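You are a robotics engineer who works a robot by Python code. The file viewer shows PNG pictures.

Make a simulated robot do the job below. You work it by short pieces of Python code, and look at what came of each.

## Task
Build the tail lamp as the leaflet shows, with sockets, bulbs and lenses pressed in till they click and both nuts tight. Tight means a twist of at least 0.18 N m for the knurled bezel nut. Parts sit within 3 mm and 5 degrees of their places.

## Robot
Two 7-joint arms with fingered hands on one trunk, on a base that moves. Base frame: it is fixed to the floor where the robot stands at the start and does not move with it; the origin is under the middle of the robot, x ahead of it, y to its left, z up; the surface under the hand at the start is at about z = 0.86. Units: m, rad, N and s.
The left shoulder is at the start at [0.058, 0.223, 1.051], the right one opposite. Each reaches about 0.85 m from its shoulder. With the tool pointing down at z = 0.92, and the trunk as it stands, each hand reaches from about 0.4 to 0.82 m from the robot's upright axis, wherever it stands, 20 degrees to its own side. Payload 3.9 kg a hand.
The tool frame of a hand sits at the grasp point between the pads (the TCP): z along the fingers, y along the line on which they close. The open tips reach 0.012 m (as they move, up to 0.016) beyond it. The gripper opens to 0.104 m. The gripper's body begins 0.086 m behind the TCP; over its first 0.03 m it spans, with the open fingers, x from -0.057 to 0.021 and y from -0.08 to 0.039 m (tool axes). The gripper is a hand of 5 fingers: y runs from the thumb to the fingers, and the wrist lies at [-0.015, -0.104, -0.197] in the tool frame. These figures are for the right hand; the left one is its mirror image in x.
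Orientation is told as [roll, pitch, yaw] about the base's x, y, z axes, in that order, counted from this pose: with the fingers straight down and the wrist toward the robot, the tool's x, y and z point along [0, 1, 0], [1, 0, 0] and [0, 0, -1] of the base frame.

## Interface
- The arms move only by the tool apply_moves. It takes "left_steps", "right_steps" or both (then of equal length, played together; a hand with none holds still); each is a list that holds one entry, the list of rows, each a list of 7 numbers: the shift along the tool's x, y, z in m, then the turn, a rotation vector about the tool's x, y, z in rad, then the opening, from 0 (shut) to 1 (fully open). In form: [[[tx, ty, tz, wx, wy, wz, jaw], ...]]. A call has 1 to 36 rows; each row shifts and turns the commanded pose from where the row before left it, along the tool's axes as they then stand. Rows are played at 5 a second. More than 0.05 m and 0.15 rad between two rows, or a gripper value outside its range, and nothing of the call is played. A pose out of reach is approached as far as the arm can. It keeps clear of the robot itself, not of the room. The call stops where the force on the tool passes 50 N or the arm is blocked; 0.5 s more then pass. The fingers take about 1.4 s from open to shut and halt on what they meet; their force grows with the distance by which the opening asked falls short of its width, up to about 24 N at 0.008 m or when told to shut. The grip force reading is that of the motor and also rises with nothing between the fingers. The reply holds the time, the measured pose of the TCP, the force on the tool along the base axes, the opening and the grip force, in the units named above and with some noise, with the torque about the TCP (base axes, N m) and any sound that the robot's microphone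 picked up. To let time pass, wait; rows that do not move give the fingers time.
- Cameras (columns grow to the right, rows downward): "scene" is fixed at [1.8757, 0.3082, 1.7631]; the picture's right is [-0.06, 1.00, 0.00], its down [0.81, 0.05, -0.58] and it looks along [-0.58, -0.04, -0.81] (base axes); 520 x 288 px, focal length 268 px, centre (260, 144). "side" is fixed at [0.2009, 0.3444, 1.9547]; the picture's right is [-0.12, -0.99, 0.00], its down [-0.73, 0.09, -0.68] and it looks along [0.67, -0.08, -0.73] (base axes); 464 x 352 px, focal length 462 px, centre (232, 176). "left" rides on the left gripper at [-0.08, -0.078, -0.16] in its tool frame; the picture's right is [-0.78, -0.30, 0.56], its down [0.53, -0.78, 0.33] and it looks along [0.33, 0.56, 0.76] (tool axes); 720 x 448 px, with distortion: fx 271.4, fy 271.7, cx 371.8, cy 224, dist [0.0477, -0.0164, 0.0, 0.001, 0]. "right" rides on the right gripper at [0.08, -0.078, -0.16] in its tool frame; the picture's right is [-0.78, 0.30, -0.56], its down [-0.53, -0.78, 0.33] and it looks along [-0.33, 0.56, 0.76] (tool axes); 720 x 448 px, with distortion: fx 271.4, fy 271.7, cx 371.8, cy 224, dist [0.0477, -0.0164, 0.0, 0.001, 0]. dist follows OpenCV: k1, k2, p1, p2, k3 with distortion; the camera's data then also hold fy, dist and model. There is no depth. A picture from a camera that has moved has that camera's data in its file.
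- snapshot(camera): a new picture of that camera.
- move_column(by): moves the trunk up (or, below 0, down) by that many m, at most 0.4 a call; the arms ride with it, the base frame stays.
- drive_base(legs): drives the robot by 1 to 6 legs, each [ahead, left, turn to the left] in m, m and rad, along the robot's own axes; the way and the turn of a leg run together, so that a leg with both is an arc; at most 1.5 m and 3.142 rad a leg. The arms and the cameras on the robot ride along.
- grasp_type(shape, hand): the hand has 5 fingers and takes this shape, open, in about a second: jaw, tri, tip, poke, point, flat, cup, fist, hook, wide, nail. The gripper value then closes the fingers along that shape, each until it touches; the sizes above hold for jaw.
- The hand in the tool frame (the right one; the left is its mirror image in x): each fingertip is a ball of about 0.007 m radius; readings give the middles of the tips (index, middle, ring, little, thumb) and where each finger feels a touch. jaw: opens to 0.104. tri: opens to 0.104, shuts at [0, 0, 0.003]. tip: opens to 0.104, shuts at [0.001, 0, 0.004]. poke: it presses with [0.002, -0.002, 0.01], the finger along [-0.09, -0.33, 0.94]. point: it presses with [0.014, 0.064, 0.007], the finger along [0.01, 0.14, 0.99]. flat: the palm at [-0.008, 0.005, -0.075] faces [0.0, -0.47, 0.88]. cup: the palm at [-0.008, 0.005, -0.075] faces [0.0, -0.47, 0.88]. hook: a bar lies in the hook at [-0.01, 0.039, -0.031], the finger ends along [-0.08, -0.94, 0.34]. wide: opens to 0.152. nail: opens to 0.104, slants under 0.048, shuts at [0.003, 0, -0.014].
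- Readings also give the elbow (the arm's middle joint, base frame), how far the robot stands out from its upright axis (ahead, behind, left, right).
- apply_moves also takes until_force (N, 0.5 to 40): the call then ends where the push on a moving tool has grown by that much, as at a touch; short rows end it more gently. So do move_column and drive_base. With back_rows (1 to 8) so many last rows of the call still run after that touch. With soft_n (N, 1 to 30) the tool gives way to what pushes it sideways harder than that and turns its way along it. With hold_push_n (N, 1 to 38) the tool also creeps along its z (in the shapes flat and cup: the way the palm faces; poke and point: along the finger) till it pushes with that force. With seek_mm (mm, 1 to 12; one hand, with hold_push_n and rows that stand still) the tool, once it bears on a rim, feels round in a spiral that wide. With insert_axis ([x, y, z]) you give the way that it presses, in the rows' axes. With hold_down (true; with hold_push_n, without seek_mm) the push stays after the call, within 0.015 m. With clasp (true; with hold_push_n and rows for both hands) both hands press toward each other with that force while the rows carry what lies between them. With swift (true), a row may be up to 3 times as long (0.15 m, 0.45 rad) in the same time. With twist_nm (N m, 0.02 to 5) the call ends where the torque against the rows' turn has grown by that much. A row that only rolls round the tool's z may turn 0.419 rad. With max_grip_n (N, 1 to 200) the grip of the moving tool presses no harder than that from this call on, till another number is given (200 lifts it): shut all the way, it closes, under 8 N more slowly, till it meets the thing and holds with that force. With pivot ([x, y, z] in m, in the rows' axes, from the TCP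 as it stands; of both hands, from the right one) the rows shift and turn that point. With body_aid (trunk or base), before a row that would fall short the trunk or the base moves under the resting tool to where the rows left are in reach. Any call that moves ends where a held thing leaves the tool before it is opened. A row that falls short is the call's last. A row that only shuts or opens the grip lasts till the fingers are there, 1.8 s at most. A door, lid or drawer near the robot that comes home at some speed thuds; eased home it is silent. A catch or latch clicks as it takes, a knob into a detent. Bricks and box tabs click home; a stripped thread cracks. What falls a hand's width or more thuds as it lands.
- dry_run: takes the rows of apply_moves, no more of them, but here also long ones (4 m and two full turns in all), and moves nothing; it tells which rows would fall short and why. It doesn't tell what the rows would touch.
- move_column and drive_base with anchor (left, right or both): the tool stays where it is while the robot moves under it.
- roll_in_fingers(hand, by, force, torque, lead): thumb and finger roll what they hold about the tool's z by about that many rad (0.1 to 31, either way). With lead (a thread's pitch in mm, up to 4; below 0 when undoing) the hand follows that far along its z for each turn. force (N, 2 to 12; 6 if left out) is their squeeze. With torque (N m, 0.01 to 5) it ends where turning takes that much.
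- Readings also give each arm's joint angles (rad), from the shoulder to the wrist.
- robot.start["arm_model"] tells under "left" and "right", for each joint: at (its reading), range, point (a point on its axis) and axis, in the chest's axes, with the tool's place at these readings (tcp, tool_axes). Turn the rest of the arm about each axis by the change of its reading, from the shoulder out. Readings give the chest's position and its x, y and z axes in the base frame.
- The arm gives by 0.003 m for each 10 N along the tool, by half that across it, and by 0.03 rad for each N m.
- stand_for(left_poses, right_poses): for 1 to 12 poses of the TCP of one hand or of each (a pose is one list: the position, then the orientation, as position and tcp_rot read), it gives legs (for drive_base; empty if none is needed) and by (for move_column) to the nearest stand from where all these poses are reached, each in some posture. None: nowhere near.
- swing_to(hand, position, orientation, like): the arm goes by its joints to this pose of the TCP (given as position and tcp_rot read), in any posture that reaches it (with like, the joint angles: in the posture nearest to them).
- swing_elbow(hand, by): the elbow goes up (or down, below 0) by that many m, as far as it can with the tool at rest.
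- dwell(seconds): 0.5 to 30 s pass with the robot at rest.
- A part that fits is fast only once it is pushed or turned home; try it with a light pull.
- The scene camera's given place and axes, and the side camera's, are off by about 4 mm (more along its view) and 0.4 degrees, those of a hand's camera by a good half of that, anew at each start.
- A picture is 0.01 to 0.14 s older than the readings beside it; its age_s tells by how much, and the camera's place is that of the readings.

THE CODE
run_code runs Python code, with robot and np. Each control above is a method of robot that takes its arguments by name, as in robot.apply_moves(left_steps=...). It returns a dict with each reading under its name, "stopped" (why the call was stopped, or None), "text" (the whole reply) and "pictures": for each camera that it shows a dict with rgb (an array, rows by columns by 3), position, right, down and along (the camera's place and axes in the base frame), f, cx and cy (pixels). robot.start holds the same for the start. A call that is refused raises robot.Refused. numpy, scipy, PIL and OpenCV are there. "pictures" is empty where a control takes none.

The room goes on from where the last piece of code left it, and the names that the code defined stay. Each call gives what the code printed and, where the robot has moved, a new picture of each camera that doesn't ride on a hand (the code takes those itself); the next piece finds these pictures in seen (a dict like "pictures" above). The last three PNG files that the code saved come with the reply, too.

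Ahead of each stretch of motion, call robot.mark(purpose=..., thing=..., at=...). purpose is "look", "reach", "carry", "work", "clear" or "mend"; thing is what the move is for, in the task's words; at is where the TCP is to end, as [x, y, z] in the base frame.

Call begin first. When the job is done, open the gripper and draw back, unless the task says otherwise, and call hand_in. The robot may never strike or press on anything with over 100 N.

Request:
begin()

```text
The code runs in /workdir/runs/start0.
time: 0.0
left_position: [0.5284, 0.2449, 1.1329]
left_tcp_rot: [0.0, 0.002, 0.0]
left_ft_force: [0.3, 0.2, -0.3]
left_torque: [0.05, 0.03, 0.0]
left_grip_width: 0.1035
left_finger_force: 0.1
left_shape: jaw
left_fingertips: [[-0.0061, 0.0587, 0.003], [0.0112, 0.0588, 0.0043], [0.0281, 0.0595, -0.0003], [0.0434, 0.0575, -0.0186], [0.0002, -0.0591, 0.002]]
left_joint angles: [1.864, 0.695, -0.764, 1.632, 1.164, -2.012, 0.681]
left_elbow: [0.314, 0.4226, 1.0969]
right_position: [0.4543, -0.2188, 1.0499]
right_tcp_rot: [0.0, 0.002, 0.0]
right_ft_force: [-1.2, 0.5, -1.0]
right_torque: [0.03, 0.0, -0.02]
right_grip_width: 0.1034
right_finger_force: 0.1
right_shape: jaw
right_fingertips: [[0.0049, 0.0584, 0.0031], [-0.0109, 0.0588, 0.0043], [-0.0281, 0.0582, -0.0008], [-0.0429, 0.0578, -0.0192], [0.0, -0.0592, 0.0021]]
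right_joint angles: [1.733, 0.871, -0.82, 2.093, -1.827, 1.951, -2.124]
right_elbow: [0.2785, -0.4629, 1.0648]
trunk travel left (down, up): [-0.175, 0.216]
robot x, y, heading: [-0.0008, 0.0009, -0.002]
stands out: [0.605, 0.423, 0.503, 0.542]
chest position: [0.0205, 0.0008, 1.0566]
chest axes: [[0.9857, 0.0, -0.1685], [0.0, 1.0, 0.0001], [0.1685, -0.0001, 0.9857]]
at 0 s; pictures: scene, side
```

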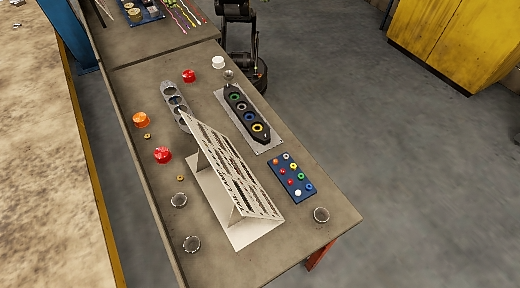

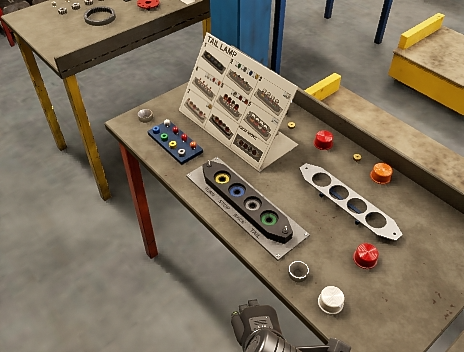

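```python
import cv2, numpy as np, os
from PIL import Image
print(os.getcwd())
print(robot.start.keys())
def save(name, rgb, s=1, crop=None):
    if crop is not None:
        x0,y0,x1,y1=crop
        rgb=rgb[y0:y1,x0:x1]
    if s!=1:
        rgb=cv2.resize(rgb,None,fx=s,fy=s,interpolation=cv2.INTER_CUBIC)
    Image.fromarray(rgb).save(name)
P={}
for c in ['scene','side','left','right']:
    r=robot.snapshot(camera=c)
    P[c]=r['pictures'][c]
    print(c,{k:v for k,v in P[c].items() if k!='rgb'})
save('side.png',P['side']['rgb'],3)
save('left.png',P['left']['rgb'],2)
save('right.png',P['right']['rgb'],2)
print(robot.start['arm_model'])
```

```text
/workdir/runs/start0
dict_keys(['stopped', 'text', 'time', 'left_position', 'left_tcp_rot', 'left_ft_force', 'left_torque', 'left_grip_width', 'left_finger_force', 'left_shape', 'left_fingertips', 'left_joint angles', 'left_elbow', 'right_position', 'right_tcp_rot', 'right_ft_force', 'right_torque', 'right_grip_width', 'right_finger_force', 'right_shape', 'right_fingertips', 'right_joint angles', 'right_elbow', 'trunk travel left (down, up)', 'robot x, y, heading', 'stands out', 'chest position', 'chest axes', 'pictures', 'arm_model'])
scene {'position': array([1.8757, 0.3082, 1.7631]), 'right': array([-0.0626,  0.998 ,  0.    ]), 'down': array([ 0.8115,  0.0509, -0.5822]), 'along': array([-0.5811, -0.0364, -0.8131]), 'f': 268.5, 'cx': 260.0, 'cy': 144.0, 'age_s': 0.122}
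side {'position': array([0.2009, 0.3444, 1.9547]), 'right': array([-0.1231, -0.9924,  0.    ]), 'down': array([-0.7289,  0.0904, -0.6786]), 'along': array([ 0.6735, -0.0835, -0.7345]), 'f': 461.5, 'cx': 232.0, 'cy': 176.0, 'age_s': 0.122}
left {'position': array([0.4518, 0.1669, 1.2936]), 'right': array([-0.2967, -0.7755, -0.5572]), 'down': array([-0.7767,  0.5354, -0.3317]), 'along': array([ 0.5556,  0.3344, -0.7613]), 'f': 271.4, 'cx': 371.8, 'cy': 224.0, 'fy': 271.7, 'dist': array([ 0.0477, -0.0164,  0.    ,  0.001 ,  0.    ]), 'model': 'radial', 'age_s': 0.104}
right {'position': array([ 0.3753, -0.1383,  1.2094]), 'right': array([ 0.2958, -0.7764,  0.5566]), 'down': array([-0.7776, -0.5342, -0.3318]), 'along': array([ 0.5549, -0.3346, -0.7617]), 'f': 271.4, 'cx': 371.8, 'cy': 224.0, 'fy': 271.7, 'dist': array([ 0.0477, -0.0164,  0.    ,  0.001 ,  0.    ]), 'model': 'radial', 'age_s': 0.11}
{'left': {'at': [1.86366, 0.69482, -0.76515, 1.63101, 1.16448, -2.01202, 0.68155], 'range': [[-1.15192, 2.96706], [-0.40143, 2.56563], [-2.56563, 2.56563], [0.03491, 2.51327], [-2.86234, 2.86234], [-2.00713, 2.00713], [-3.00197, 3.00197]], 'point': [[0.0378, 0.1536, 0.0004], [0.0378, 0.2231, 0.0004], [0.11, 0.2861, 0.0223], [0.2829, 0.4222, 0.0899], [0.3142, 0.3793, 0.1731], [0.3492, 0.2621, 0.3385], [0.3893, 0.2621, 0.3008]], 'axis': [[0.0, -1.0, 0.0001], [-0.2907, 0.0001, 0.9568], [-0.735, -0.6403, -0.2233], [0.6432, -0.5541, -0.5284], [-0.17, 0.5696, -0.8042], [-0.4315, -0.7767, -0.4589], [-0.7285, -0.0001, 0.6851]], 'slides': [False, False, False, False, False, False, False], 'tcp': [0.4856, 0.2472, 0.1618], 'tool_axes': [[-0.0001, 1.0, 0.0], [0.9855, 0.0001, 0.1695], [0.1695, 0.0, -0.9855]]}, 'right': {'at': [1.73398, 0.87144, -0.81978, 2.09282, -1.82753, 1.9511, -2.12476], 'range':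 [[-1.15192, 2.96706], [-0.40143, 2.56563], [-2.56563, 2.56563], [0.03491, 2.51327], [-2.86234, 2.86234], [-2.00713, 2.00713], [-3.00197, 3.00197]], 'point': [[0.0378, -0.1535, 0.0004], [0.0378, -0.223, 0.0004], [0.1002, -0.2982, 0.0108], [0.2546, -0.4642, 0.0504], [0.2762, -0.3964, 0.1189], [0.2895, -0.2341, 0.2444], [0.3295, -0.234, 0.2067]], 'axis': [[0.0, -1.0, 0.0001], [0.1644, -0.0001, -0.9864], [0.635, -0.7652, 0.1059], [-0.6352, -0.4392, 0.6353], [0.0644, 0.7895, 0.6103], [-0.5831, 0.5261, -0.619], [0.728, 0.0003, -0.6855]], 'slides': [False, False, False, False, False, False, False], 'tcp': [0.4257, -0.219, 0.0676], 'tool_axes': [[-0.0001, 1.0, 0.0003], [0.9856, 0.0001, 0.1689], [0.1689, 0.0003, -0.9856]]}}
at 0 s; pictures: side.png, left.png, right.png
```

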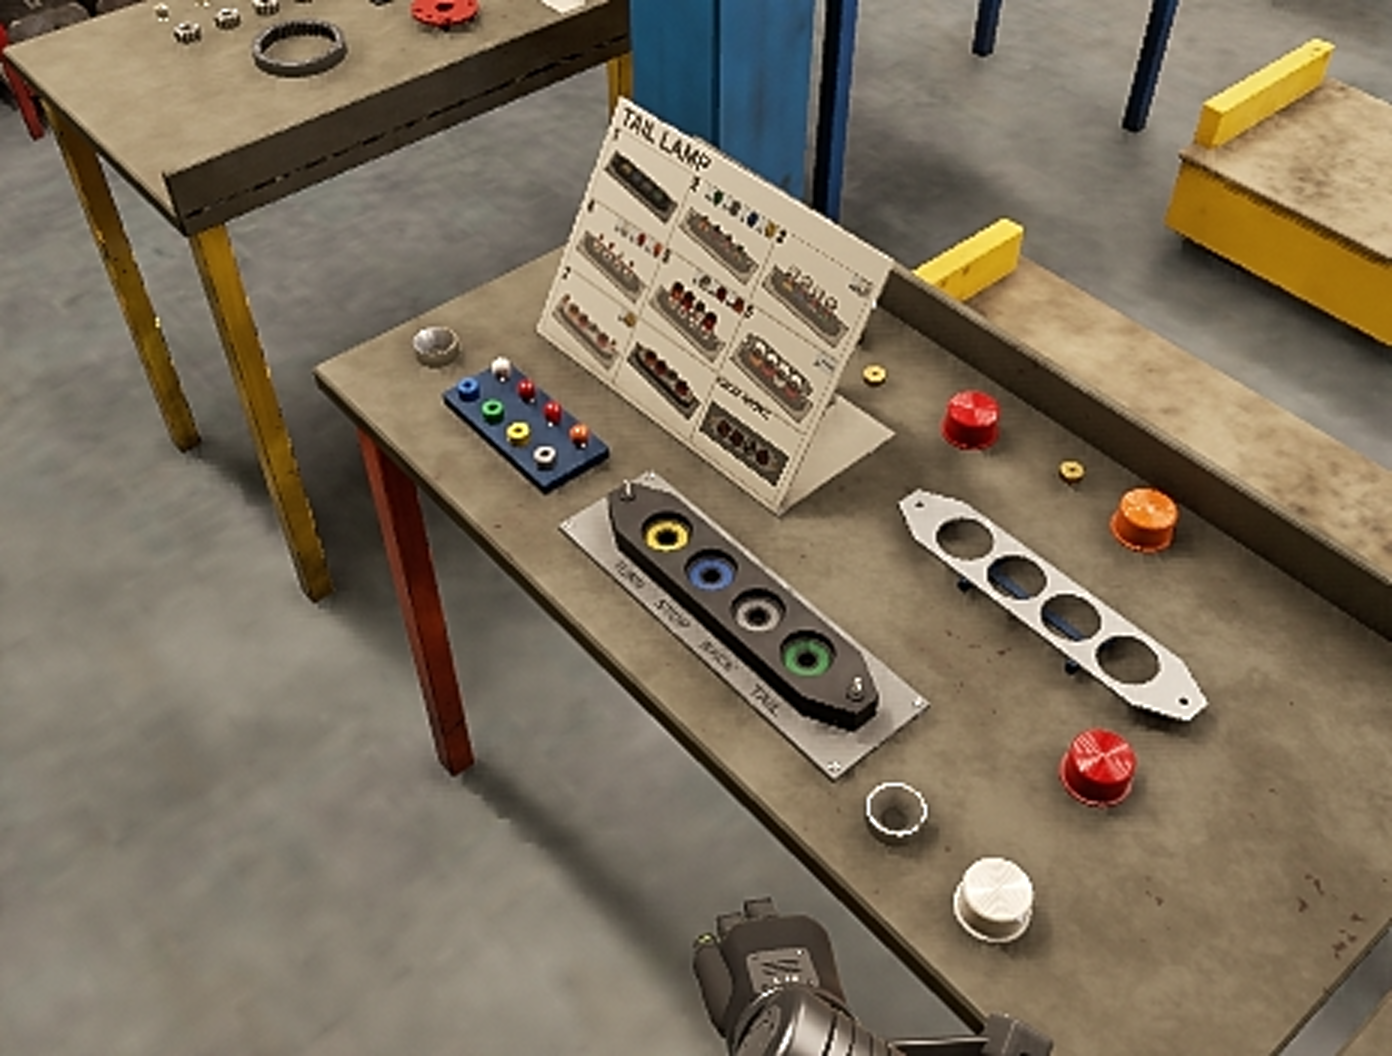

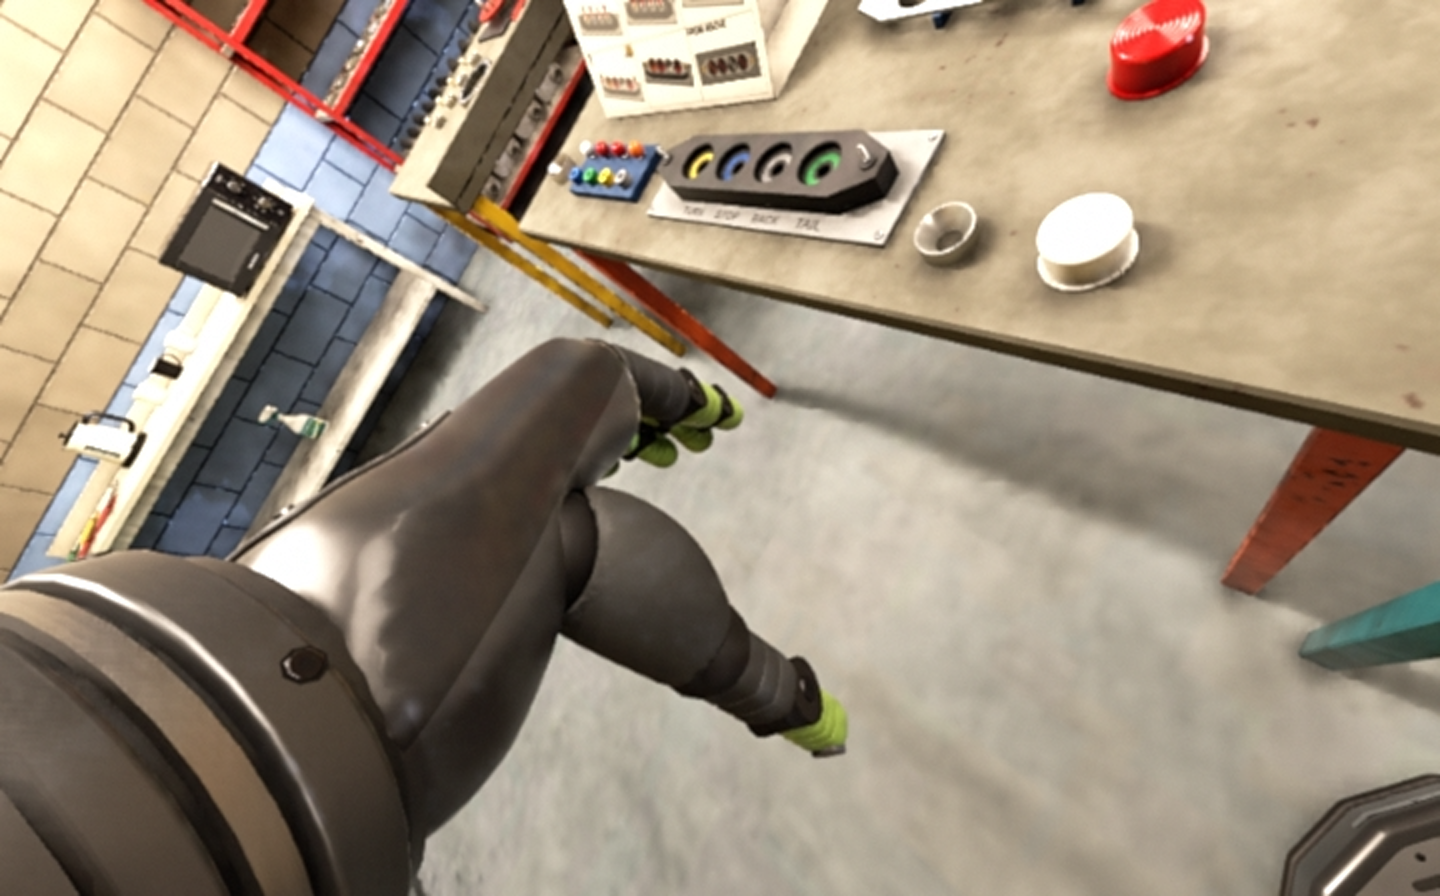

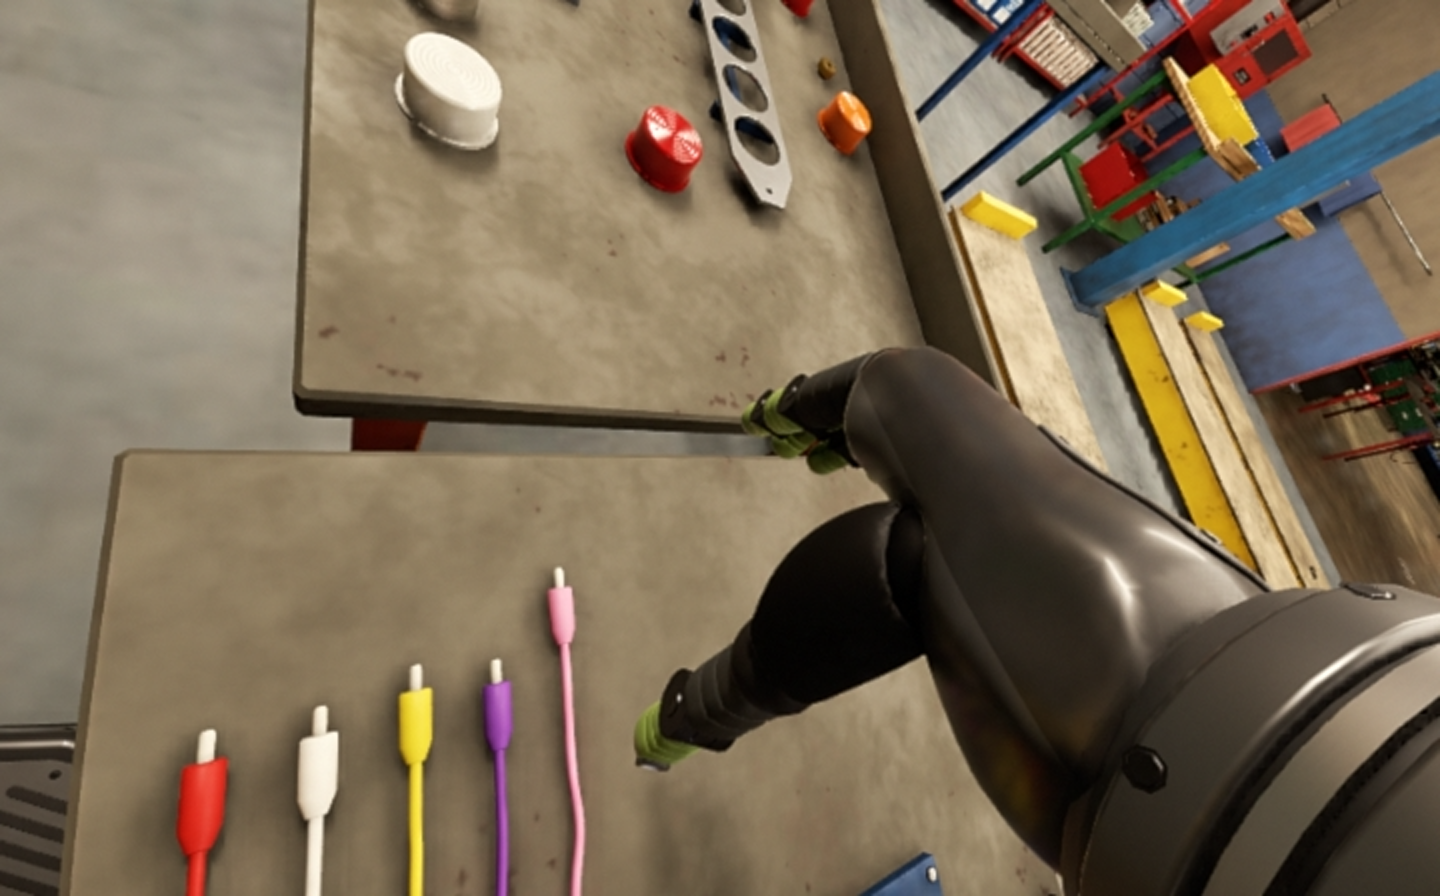

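```python
def snap(c,n=1):
    acc=None
    for i in range(n):
        r=robot.snapshot(camera=c); p=r['pictures'][c]
        acc=p['rgb'].astype(np.float32) if acc is None else acc+p['rgb']
    p=dict(p); p['rgb']=np.clip(acc/n+0.5,0,255).astype(np.uint8)
    return p
for c in ['scene','side','left','right']:
    P[c]=snap(c,6)
P0=dict(P)
save('side.png',P['side']['rgb'],9,(170,25,310,180))
save('scene.png',P['scene']['rgb'],5,(110,40,380,288))
save('left.png',P['left']['rgb'],6,(260,0,500,140))
```

```text
at 0 s; pictures: side.png, scene.png, left.png
```

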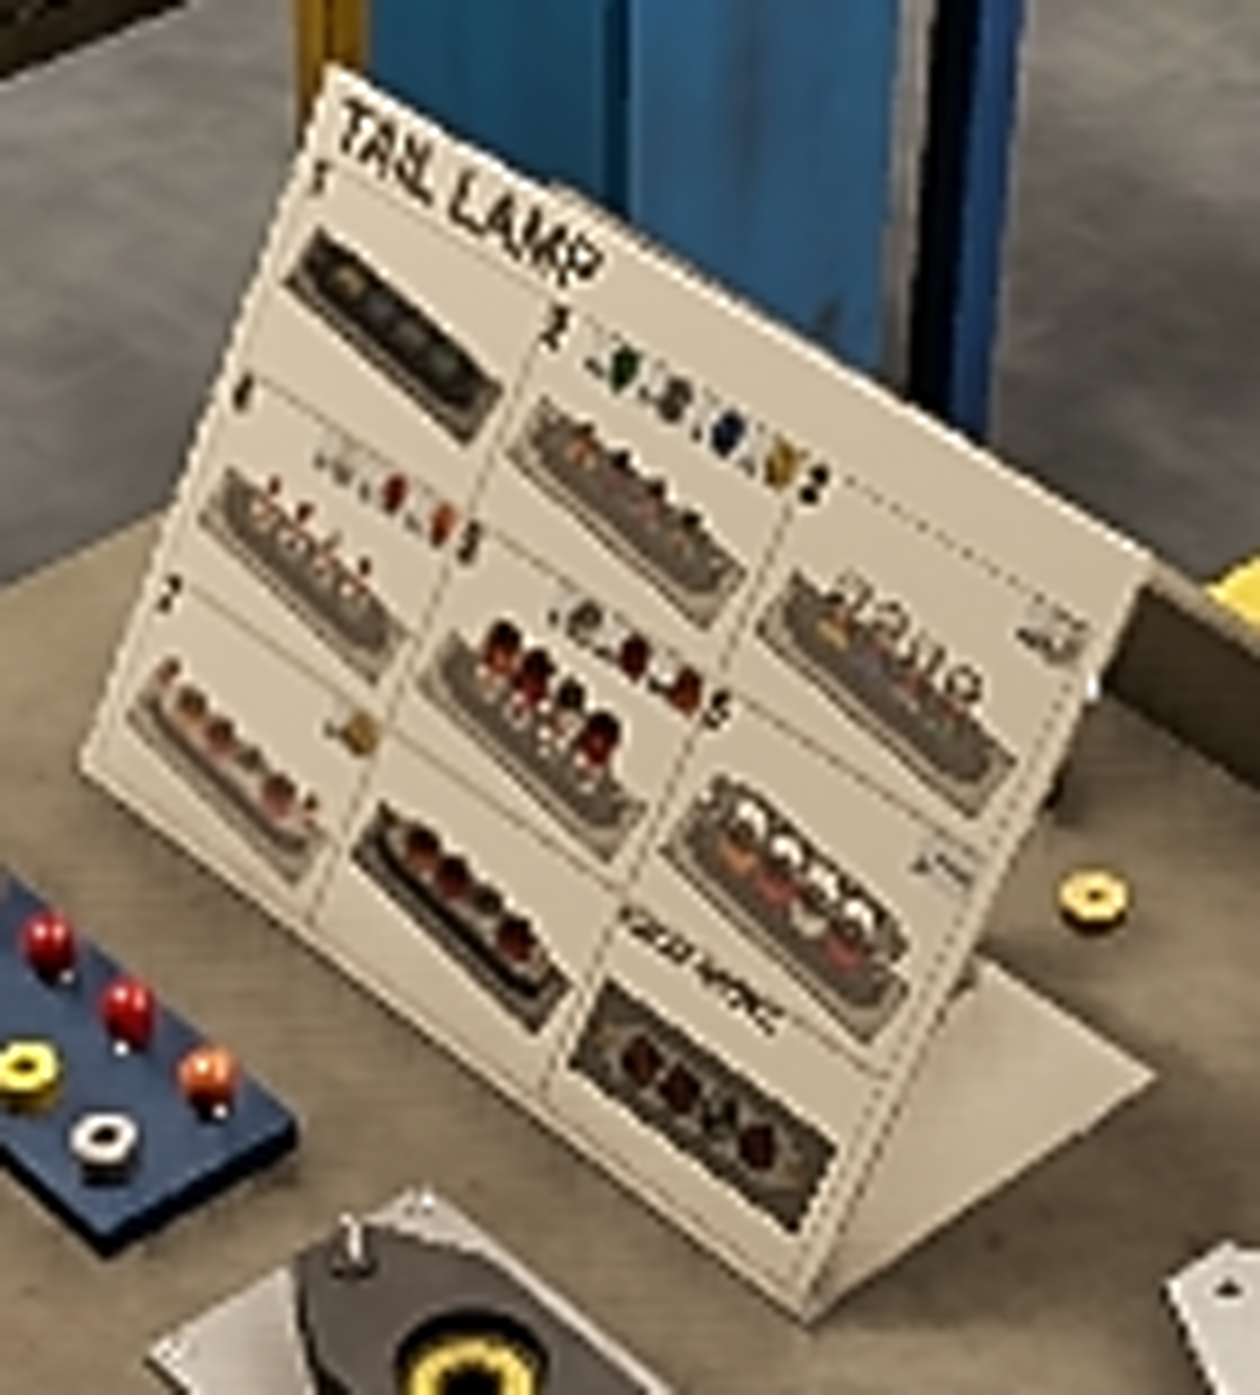

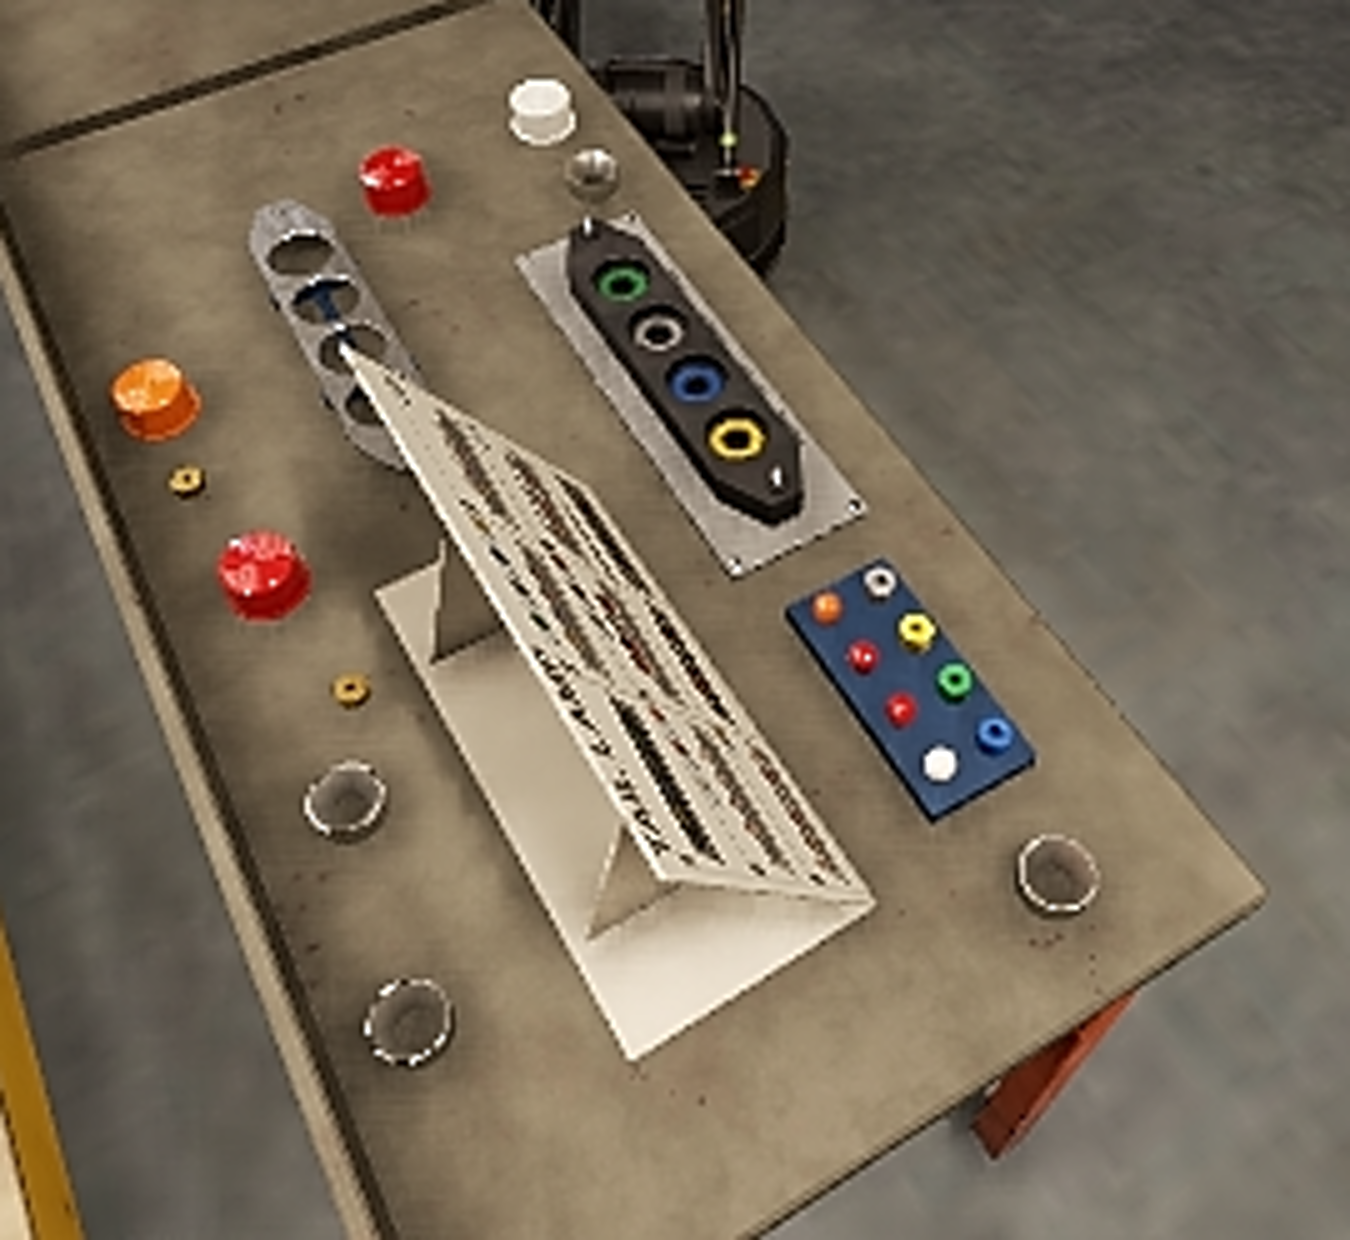

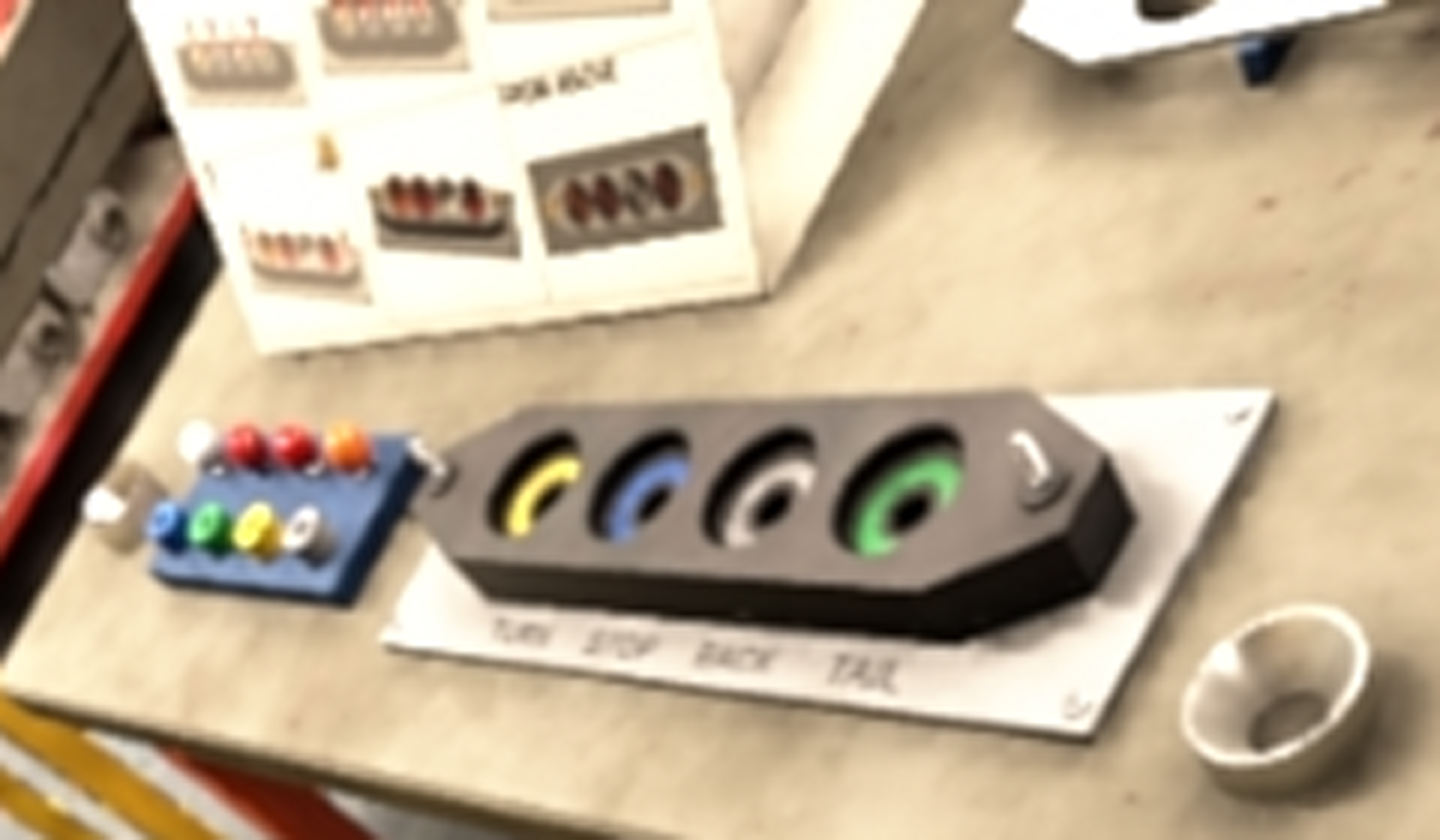

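```python
from scipy.spatial.transform import Rotation as Rot
from scipy.optimize import least_squares
def ray(p,u,v):
    if 'dist' in p:
        K=np.array([[p['f'],0,p['cx']],[0,p['fy'],p['cy']],[0,0,1]])
        x,y=cv2.undistortPointsIter(np.array([[[u,v]]],float),K,np.array(p['dist']),None,None,(cv2.TERM_CRITERIA_COUNT|cv2.TERM_CRITERIA_EPS,50,1e-9))[0,0]
    else:
        x=(u-p['cx'])/p['f']; y=(v-p['cy'])/p['f']
    d=x*np.array(p['right'])+y*np.array(p['down'])+np.array(p['along'])
    return np.array(p['position']),d/np.linalg.norm(d)
def proj(p,X):
    X=np.atleast_2d(X)-np.array(p['position'])
    z=X@p['along']; x=X@p['right']/z; y=X@p['down']/z
    if 'dist' in p:
        k1,k2,p1,p2,k3=p['dist']; r2=x*x+y*y
        g=1+k1*r2+k2*r2*r2+k3*r2**3
        xd=x*g+2*p1*x*y+p2*(r2+2*x*x); yd=y*g+p1*(r2+2*y*y)+2*p2*x*y
        return np.stack([xd*p['f']+p['cx'],yd*p['fy']+p['cy']],-1)
    return np.stack([x*p['f']+p['cx'],y*p['f']+p['cy']],-1)
def onz(p,u,v,z):
    o,d=ray(p,u,v); return o+d*(z-o[2])/d[2]
def tri(obs):
    A=np.zeros((3,3));b=np.zeros(3);rs=[]
    for p,u,v in obs:
        o,d=ray(p,u,v); M=np.eye(3)-np.outer(d,d); A+=M; b+=M@o; rs.append((o,M))
    X=np.linalg.solve(A,b)
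    return X,[round(np.linalg.norm(M@(X-o))*1000,1) for o,M in rs]
np.set_printoptions(precision=4,suppress=True,linewidth=160)
# pixel coordinates (continuous; pixel i spans i..i+1)
def sc(x,y): return (110+x/5,40+y/5)
def sd(x,y): return (x/3,y/3)
pts={
'ring_y':(sc(737,438),sd(667,536)),
'ring_b':(sc(695,383),sd(711,574)),
'ring_w':(sc(658,332),sd(759,614)),
'ring_g':(sc(622,284),sd(808,658)),
'sock_w':(sc(879,580),sd(545,454)),
'sock_y':(sc(917,630),sd(518,430)),
'sock_g':(sc(955,680),sd(492,408)),
'sock_b':(sc(995,733),sd(467,385)),
'bulb_o':(sc(826,606),sd(580,434)),
'bulb_r1':(sc(863,656),sd(553,411)),
'bulb_r2':(sc(900,709),sd(527,389)),
'bulb_w':(sc(939,764),sd(501,367)),
'refl_L':(sc(1058,873),sd(436,343)),
'refl_R':(sc(592,172),sd(897,808)),
'lens_w':(sc(540,97),sd(996,886)),
'lens_r1':(sc(392,165),sd(1100,753)),
'lens_o':(sc(150,385),sd(1147,508)),
'lens_r2':(sc(258,562),sd(972,408)),
'nut1':(sc(185,478),sd(1071,468)),
'nut2':(sc(350,688),sd(874,373)),
'tcorner':(sc(1266,890),sd(315,371)),
'plate_fl':(sc(868,513),sd(559,524)),
'plate_fr':(sc(632,211),sd(835,778)),
'plate_br':(sc(514,259),sd(930,703)),
'plate_bl':(sc(737,578),sd(651,471)),
'leaf_tl':(sc(662,877),sd(621,97)),
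'leaf_tr':(sc(341,345),sd(893,260)),
'leaf_bl':(sc(875,903),sd(537,330)),
'leaf_backr':(sc(375,595),sd(896,434)),
'studL':(sc(776,472),sd(628,484)),
'studR':(sc(588,220),sd(858,682)),
}
T={}
for k,(a,b) in pts.items():
    X,e=tri([(P['scene'],*a),(P['side'],*b)]); T[k]=X
    print(k,X,e)
```

```text
ring_y [1.1689 0.2539 0.8908] [np.float64(0.9), np.float64(0.9)]
ring_b [1.1111 0.2145 0.8915] [np.float64(1.7), np.float64(1.7)]
ring_w [1.0532 0.1754 0.8916] [np.float64(0.5), np.float64(0.5)]
ring_g [0.9945 0.1365 0.8904] [np.float64(0.8), np.float64(0.8)]
sock_w [1.3045 0.3735 0.893 ] [np.float64(1.2), np.float64(1.2)]
sock_y [1.3473 0.4019 0.8925] [np.float64(0.8), np.float64(0.8)]
sock_g [1.388  0.4297 0.8919] [np.float64(1.0), np.float64(1.0)]
sock_b [1.4299 0.4572 0.8928] [np.float64(1.2), np.float64(1.2)]
bulb_o [1.3311 0.3332 0.8936] [np.float64(1.2), np.float64(1.2)]
bulb_r1 [1.3729 0.3615 0.8934] [np.float64(0.7), np.float64(0.7)]
bulb_r2 [1.4148 0.3891 0.8926] [np.float64(0.9), np.float64(0.9)]
bulb_w [1.4567 0.417  0.893 ] [np.float64(1.5), np.float64(1.5)]
refl_L [1.5265 0.4962 0.8799] [np.float64(0.2), np.float64(0.2)]
refl_R [0.8284 0.0855 0.8785] [np.float64(0.5), np.float64(0.5)]
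lens_w [0.7353 0.0221 0.8943] [np.float64(1.6), np.float64(1.6)]
lens_r1 [ 0.8517 -0.106   0.8962] [np.float64(1.2), np.float64(1.2)]
lens_o [ 1.1441 -0.2535  0.8933] [np.float64(0.2), np.float64(0.2)]
lens_r2 [ 1.3189 -0.11    0.8941] [np.float64(0.5), np.float64(0.5)]
nut1 [ 1.2288 -0.2016  0.8763] [np.float64(1.0), np.float64(1.0)]
nut2 [ 1.4137 -0.0192  0.8747] [np.float64(0.8), np.float64(0.8)]
tcorner [1.5205 0.6442 0.8565] [np.float64(0.3), np.float64(0.3)]
plate_fl [1.2221 0.3653 0.867 ] [np.float64(0.6), np.float64(0.6)]
plate_fr [0.8721 0.1312 0.8688] [np.float64(1.8), np.float64(1.8)]
plate_br [0.9443 0.0254 0.8672] [np.float64(1.0), np.float64(1.0)]
plate_bl [1.2916 0.2604 0.8655] [np.float64(0.8), np.float64(0.8)]
leaf_tl [1.638  0.2514 1.1258] [np.float64(1.3), np.float64(1.3)]
leaf_tr [1.2982 0.0095 1.125 ] [np.float64(1.6), np.float64(1.6)]
leaf_bl [1.5508 0.3737 0.868 ] [np.float64(0.6), np.float64(0.6)]
leaf_backr [ 1.3221 -0.0257  0.86  ] [np.float64(0.4), np.float64(0.4)]
studL [1.2233 0.2888 0.9175] [np.float64(0.8), np.float64(0.8)]
studR [0.9412 0.1008 0.9174] [np.float64(0.8), np.float64(0.8)]
at 0 s; pictures: none, as the robot has not moved
```

```python
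rings=np.array([T[k] for k in ['ring_y','ring_b','ring_w','ring_g']])
O=rings.mean(0); O[2]=0
d=rings[0]-rings[3]; ang=np.arctan2(d[1],d[0]); print(np.degrees(ang), O)
HEAD=ang-np.pi/2
RB=Rot.from_euler('z',HEAD).as_matrix()
def toB(X): return (np.asarray(X)-O)@RB
def toW(X): return np.asarray(X)@RB.T+O
for k in T: print(k,toB(T[k]))
for k,uv in dict(refl_3=sc(346,797),refl_4=sc(409,1020)).items():
    T[k]=onz(P['scene'],*uv,0.880); print(k,toB(T[k]),T[k])
print('robot',toB([0,0,0]))
for nm,uv in dict(edge1=sc(1266,890),edge2=sc(520,0),back1=sc(5,165),back2=sc(385,1238),bk=sc(350,1238)).items():
    print(nm,toB(onz(P['scene'],*uv,0.86)))
for nm,uv in dict(bezL=(920/3,506/3),bezR=(1183/3,701/3),h1=(964/3,539/3),h2=(1017/3,577/3),h3=(1070/3,616/3),h4=(1128/3,659/3)).items():
    print(nm,toB(onz(P['side'],*uv,0.89)))
print(tri([(P['side'],1183/3,701/3),(P['right'],769/2,191/2)]))
def ortho(p,z,a0,a1,l0,l1,res):
    aa=np.arange(a1,a0,-res); ll=np.arange(l1,l0,-res)
    A,L=np.meshgrid(aa,ll,indexing='ij')
    X=toW(np.stack([A.ravel(),L.ravel(),np.full(A.size,z)],-1))
    uv=proj(p,X).reshape(A.shape+(2,)).astype(np.float32)-0.5
    return cv2.remap(p['rgb'],uv[...,0],uv[...,1],cv2.INTER_CUBIC)
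save('o1.png',np.vstack([ortho(P['side'],0.86,-0.2,0.6,-0.8,0.8,0.0012),ortho(P['scene'],0.86,-0.2,0.6,-0.8,0.8,0.0012)]))
# leaflet
src=np.float32([[170+330/9,25+65/9],[170+1150/9,25+555/9],[170+808/9,25+1322/9],[170+80/9,25+768/9]])-0.5
dst=np.float32([[0,0],[1400,0],[1400,1000],[0,1000]])
H=cv2.getPerspectiveTransform(src,dst)
save('leaf.png',cv2.warpPerspective(P['side']['rgb'],H,(1400,1000),flags=cv2.INTER_LANCZOS4))
```

```text
33.943933817017324 [1.0819 0.1951 0.    ]
ring_y [-0.0002  0.105   0.8908]
ring_b [0.0001 0.035  0.8915]
ring_w [ 0.0003 -0.0348  0.8916]
ring_g [-0.0002 -0.1052  0.8904]
sock_w [-0.0237  0.2843  0.893 ]
sock_y [-0.0234  0.3357  0.8925]
sock_g [-0.0237  0.3849  0.8919]
sock_b [-0.0231  0.435   0.8928]
bulb_o [0.0245 0.2838 0.8936]
bulb_r1 [0.0244 0.3343 0.8934]
bulb_r2 [0.025  0.3845 0.8926]
bulb_w [0.0252 0.4349 0.893 ]
refl_L [-0.0016  0.5369  0.8799]
refl_R [-0.0507 -0.2715  0.8785]
lens_w [-0.0501 -0.3842  0.8943]
lens_r1 [ 0.1213 -0.3591  0.8962]
lens_o [ 0.4069 -0.1989  0.8933]
lens_r2 [0.3854 0.0262 0.8941]
nut1 [ 0.4111 -0.0996  0.8763]
nut2 [0.363  0.1555 0.8747]
tcorner [-0.1277  0.6146  0.8565]
plate_fl [-0.0629  0.2113  0.867 ]
plate_fr [-0.0642 -0.2098  0.8688]
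plate_br [ 0.0639 -0.2089  0.8672]
plate_bl [0.0628 0.2104 0.8655]
leaf_tl [0.2638 0.4927 1.1258]
leaf_tr [0.2747 0.0758 1.125 ]
leaf_bl [0.1136 0.4887 0.868 ]
leaf_backr [0.3173 0.076  0.86  ]
studL [0.0011 0.1696 0.9175]
studR [-0.0003 -0.1694  0.9174]
refl_3 [0.3969 0.2393 0.88  ] [ 1.5021 -0.0005  0.88  ]
refl_4 [0.4162 0.4049 0.88  ] [1.6502 0.0759 0.88  ]
robot [-0.4423 -1.0065  0.    ]
edge1 [-0.1262  0.6152  0.86  ]
edge2 [-0.1203 -0.6013  0.86  ]
back1 [ 0.4534 -0.6051  0.86  ]
back2 [0.478  0.5092 0.86  ]
bk [0.496  0.4986 0.86  ]
bezL [ 0.2302 -0.0374  0.89  ]
bezR [ 0.2296 -0.372   0.89  ]
h1 [ 0.2297 -0.0997  0.89  ]
h2 [ 0.2309 -0.1698  0.89  ]
h3 [ 0.2311 -0.2373  0.89  ]
h4 [ 0.2309 -0.3077  0.89  ]
(array([ 0.9085, -0.2079,  0.8783]), [np.float64(1.1), np.float64(1.1)])
at 0 s; pictures: o1.png, leaf.png
```

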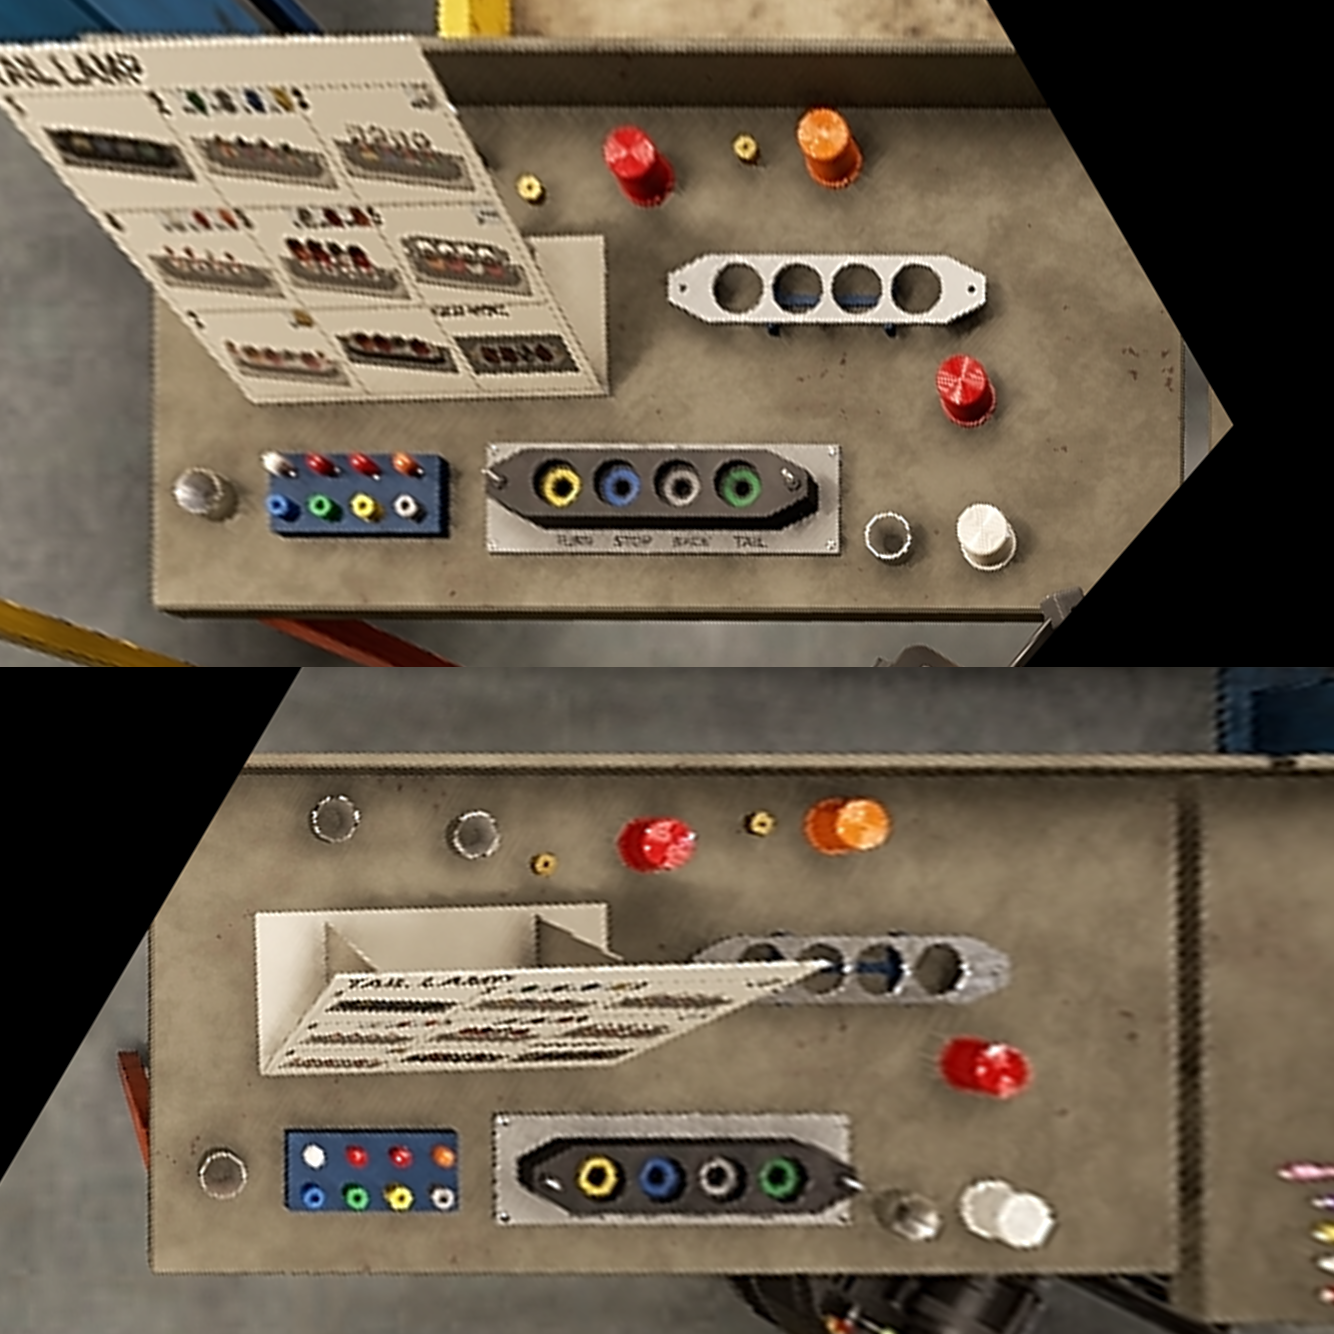

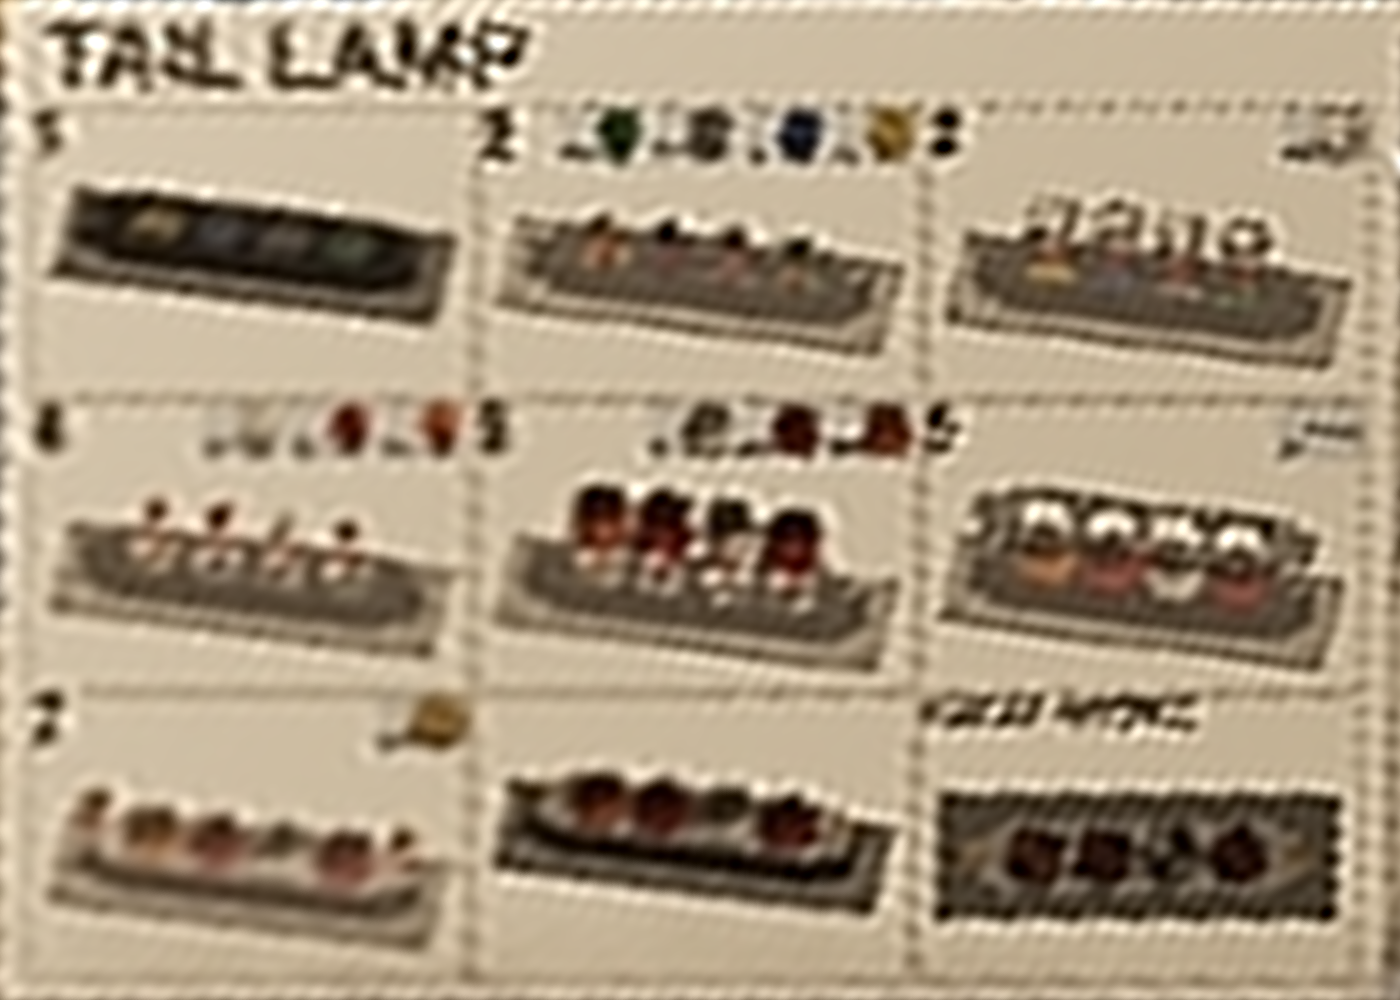

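```python
for nm,(x,y,z) in dict(legfoot1=(318,598,0),legfoot2=(186,448,0),corner=(186,222,0.86),cornerfar=(8,45,0.86),cornerback=(630,45,0.86),redleg=(458,772,0),blueleg1=(985,52,0),blueleg2=(1135,128,0),backwall_top=(895,262,0.92),backwall_bot=(880,315,0.86),bw_top2=(1390,570,0.92),bw_bot2=(1390,640,0.86)).items():
    print(nm,toB(onz(P['side'],x/3,y/3,z)))
save('o1.png',np.hstack([ortho(P['side'],0.0,-1.2,2.2,-1.2,2.2,0.004),ortho(P['scene'],0.0,-1.2,2.2,-1.2,2.2,0.004)]))
save('scene.png',P['scene']['rgb'],3)
save('left.png',P['left']['rgb'],5,(150,0,420,220))
```

```text
legfoot1 [-0.0693  1.0388  0.    ]
legfoot2 [-0.0669  1.5618 -0.    ]
corner [-0.1028  0.9937  0.86  ]
cornerfar [-0.0912  1.6211  0.86  ]
cornerback [0.6543 0.9727 0.86  ]
redleg [-0.0879  0.5591  0.    ]
blueleg1 [2.3816 1.5586 0.    ]
blueleg2 [2.375  1.0374 0.    ]
backwall_top [0.4913 0.2504 0.92  ]
backwall_bot [0.4609 0.2388 0.86  ]
bw_top2 [ 0.4927 -0.4196  0.92  ]
bw_bot2 [ 0.4722 -0.4557  0.86  ]
at 0 s; pictures: o1.png, scene.png, left.png
```

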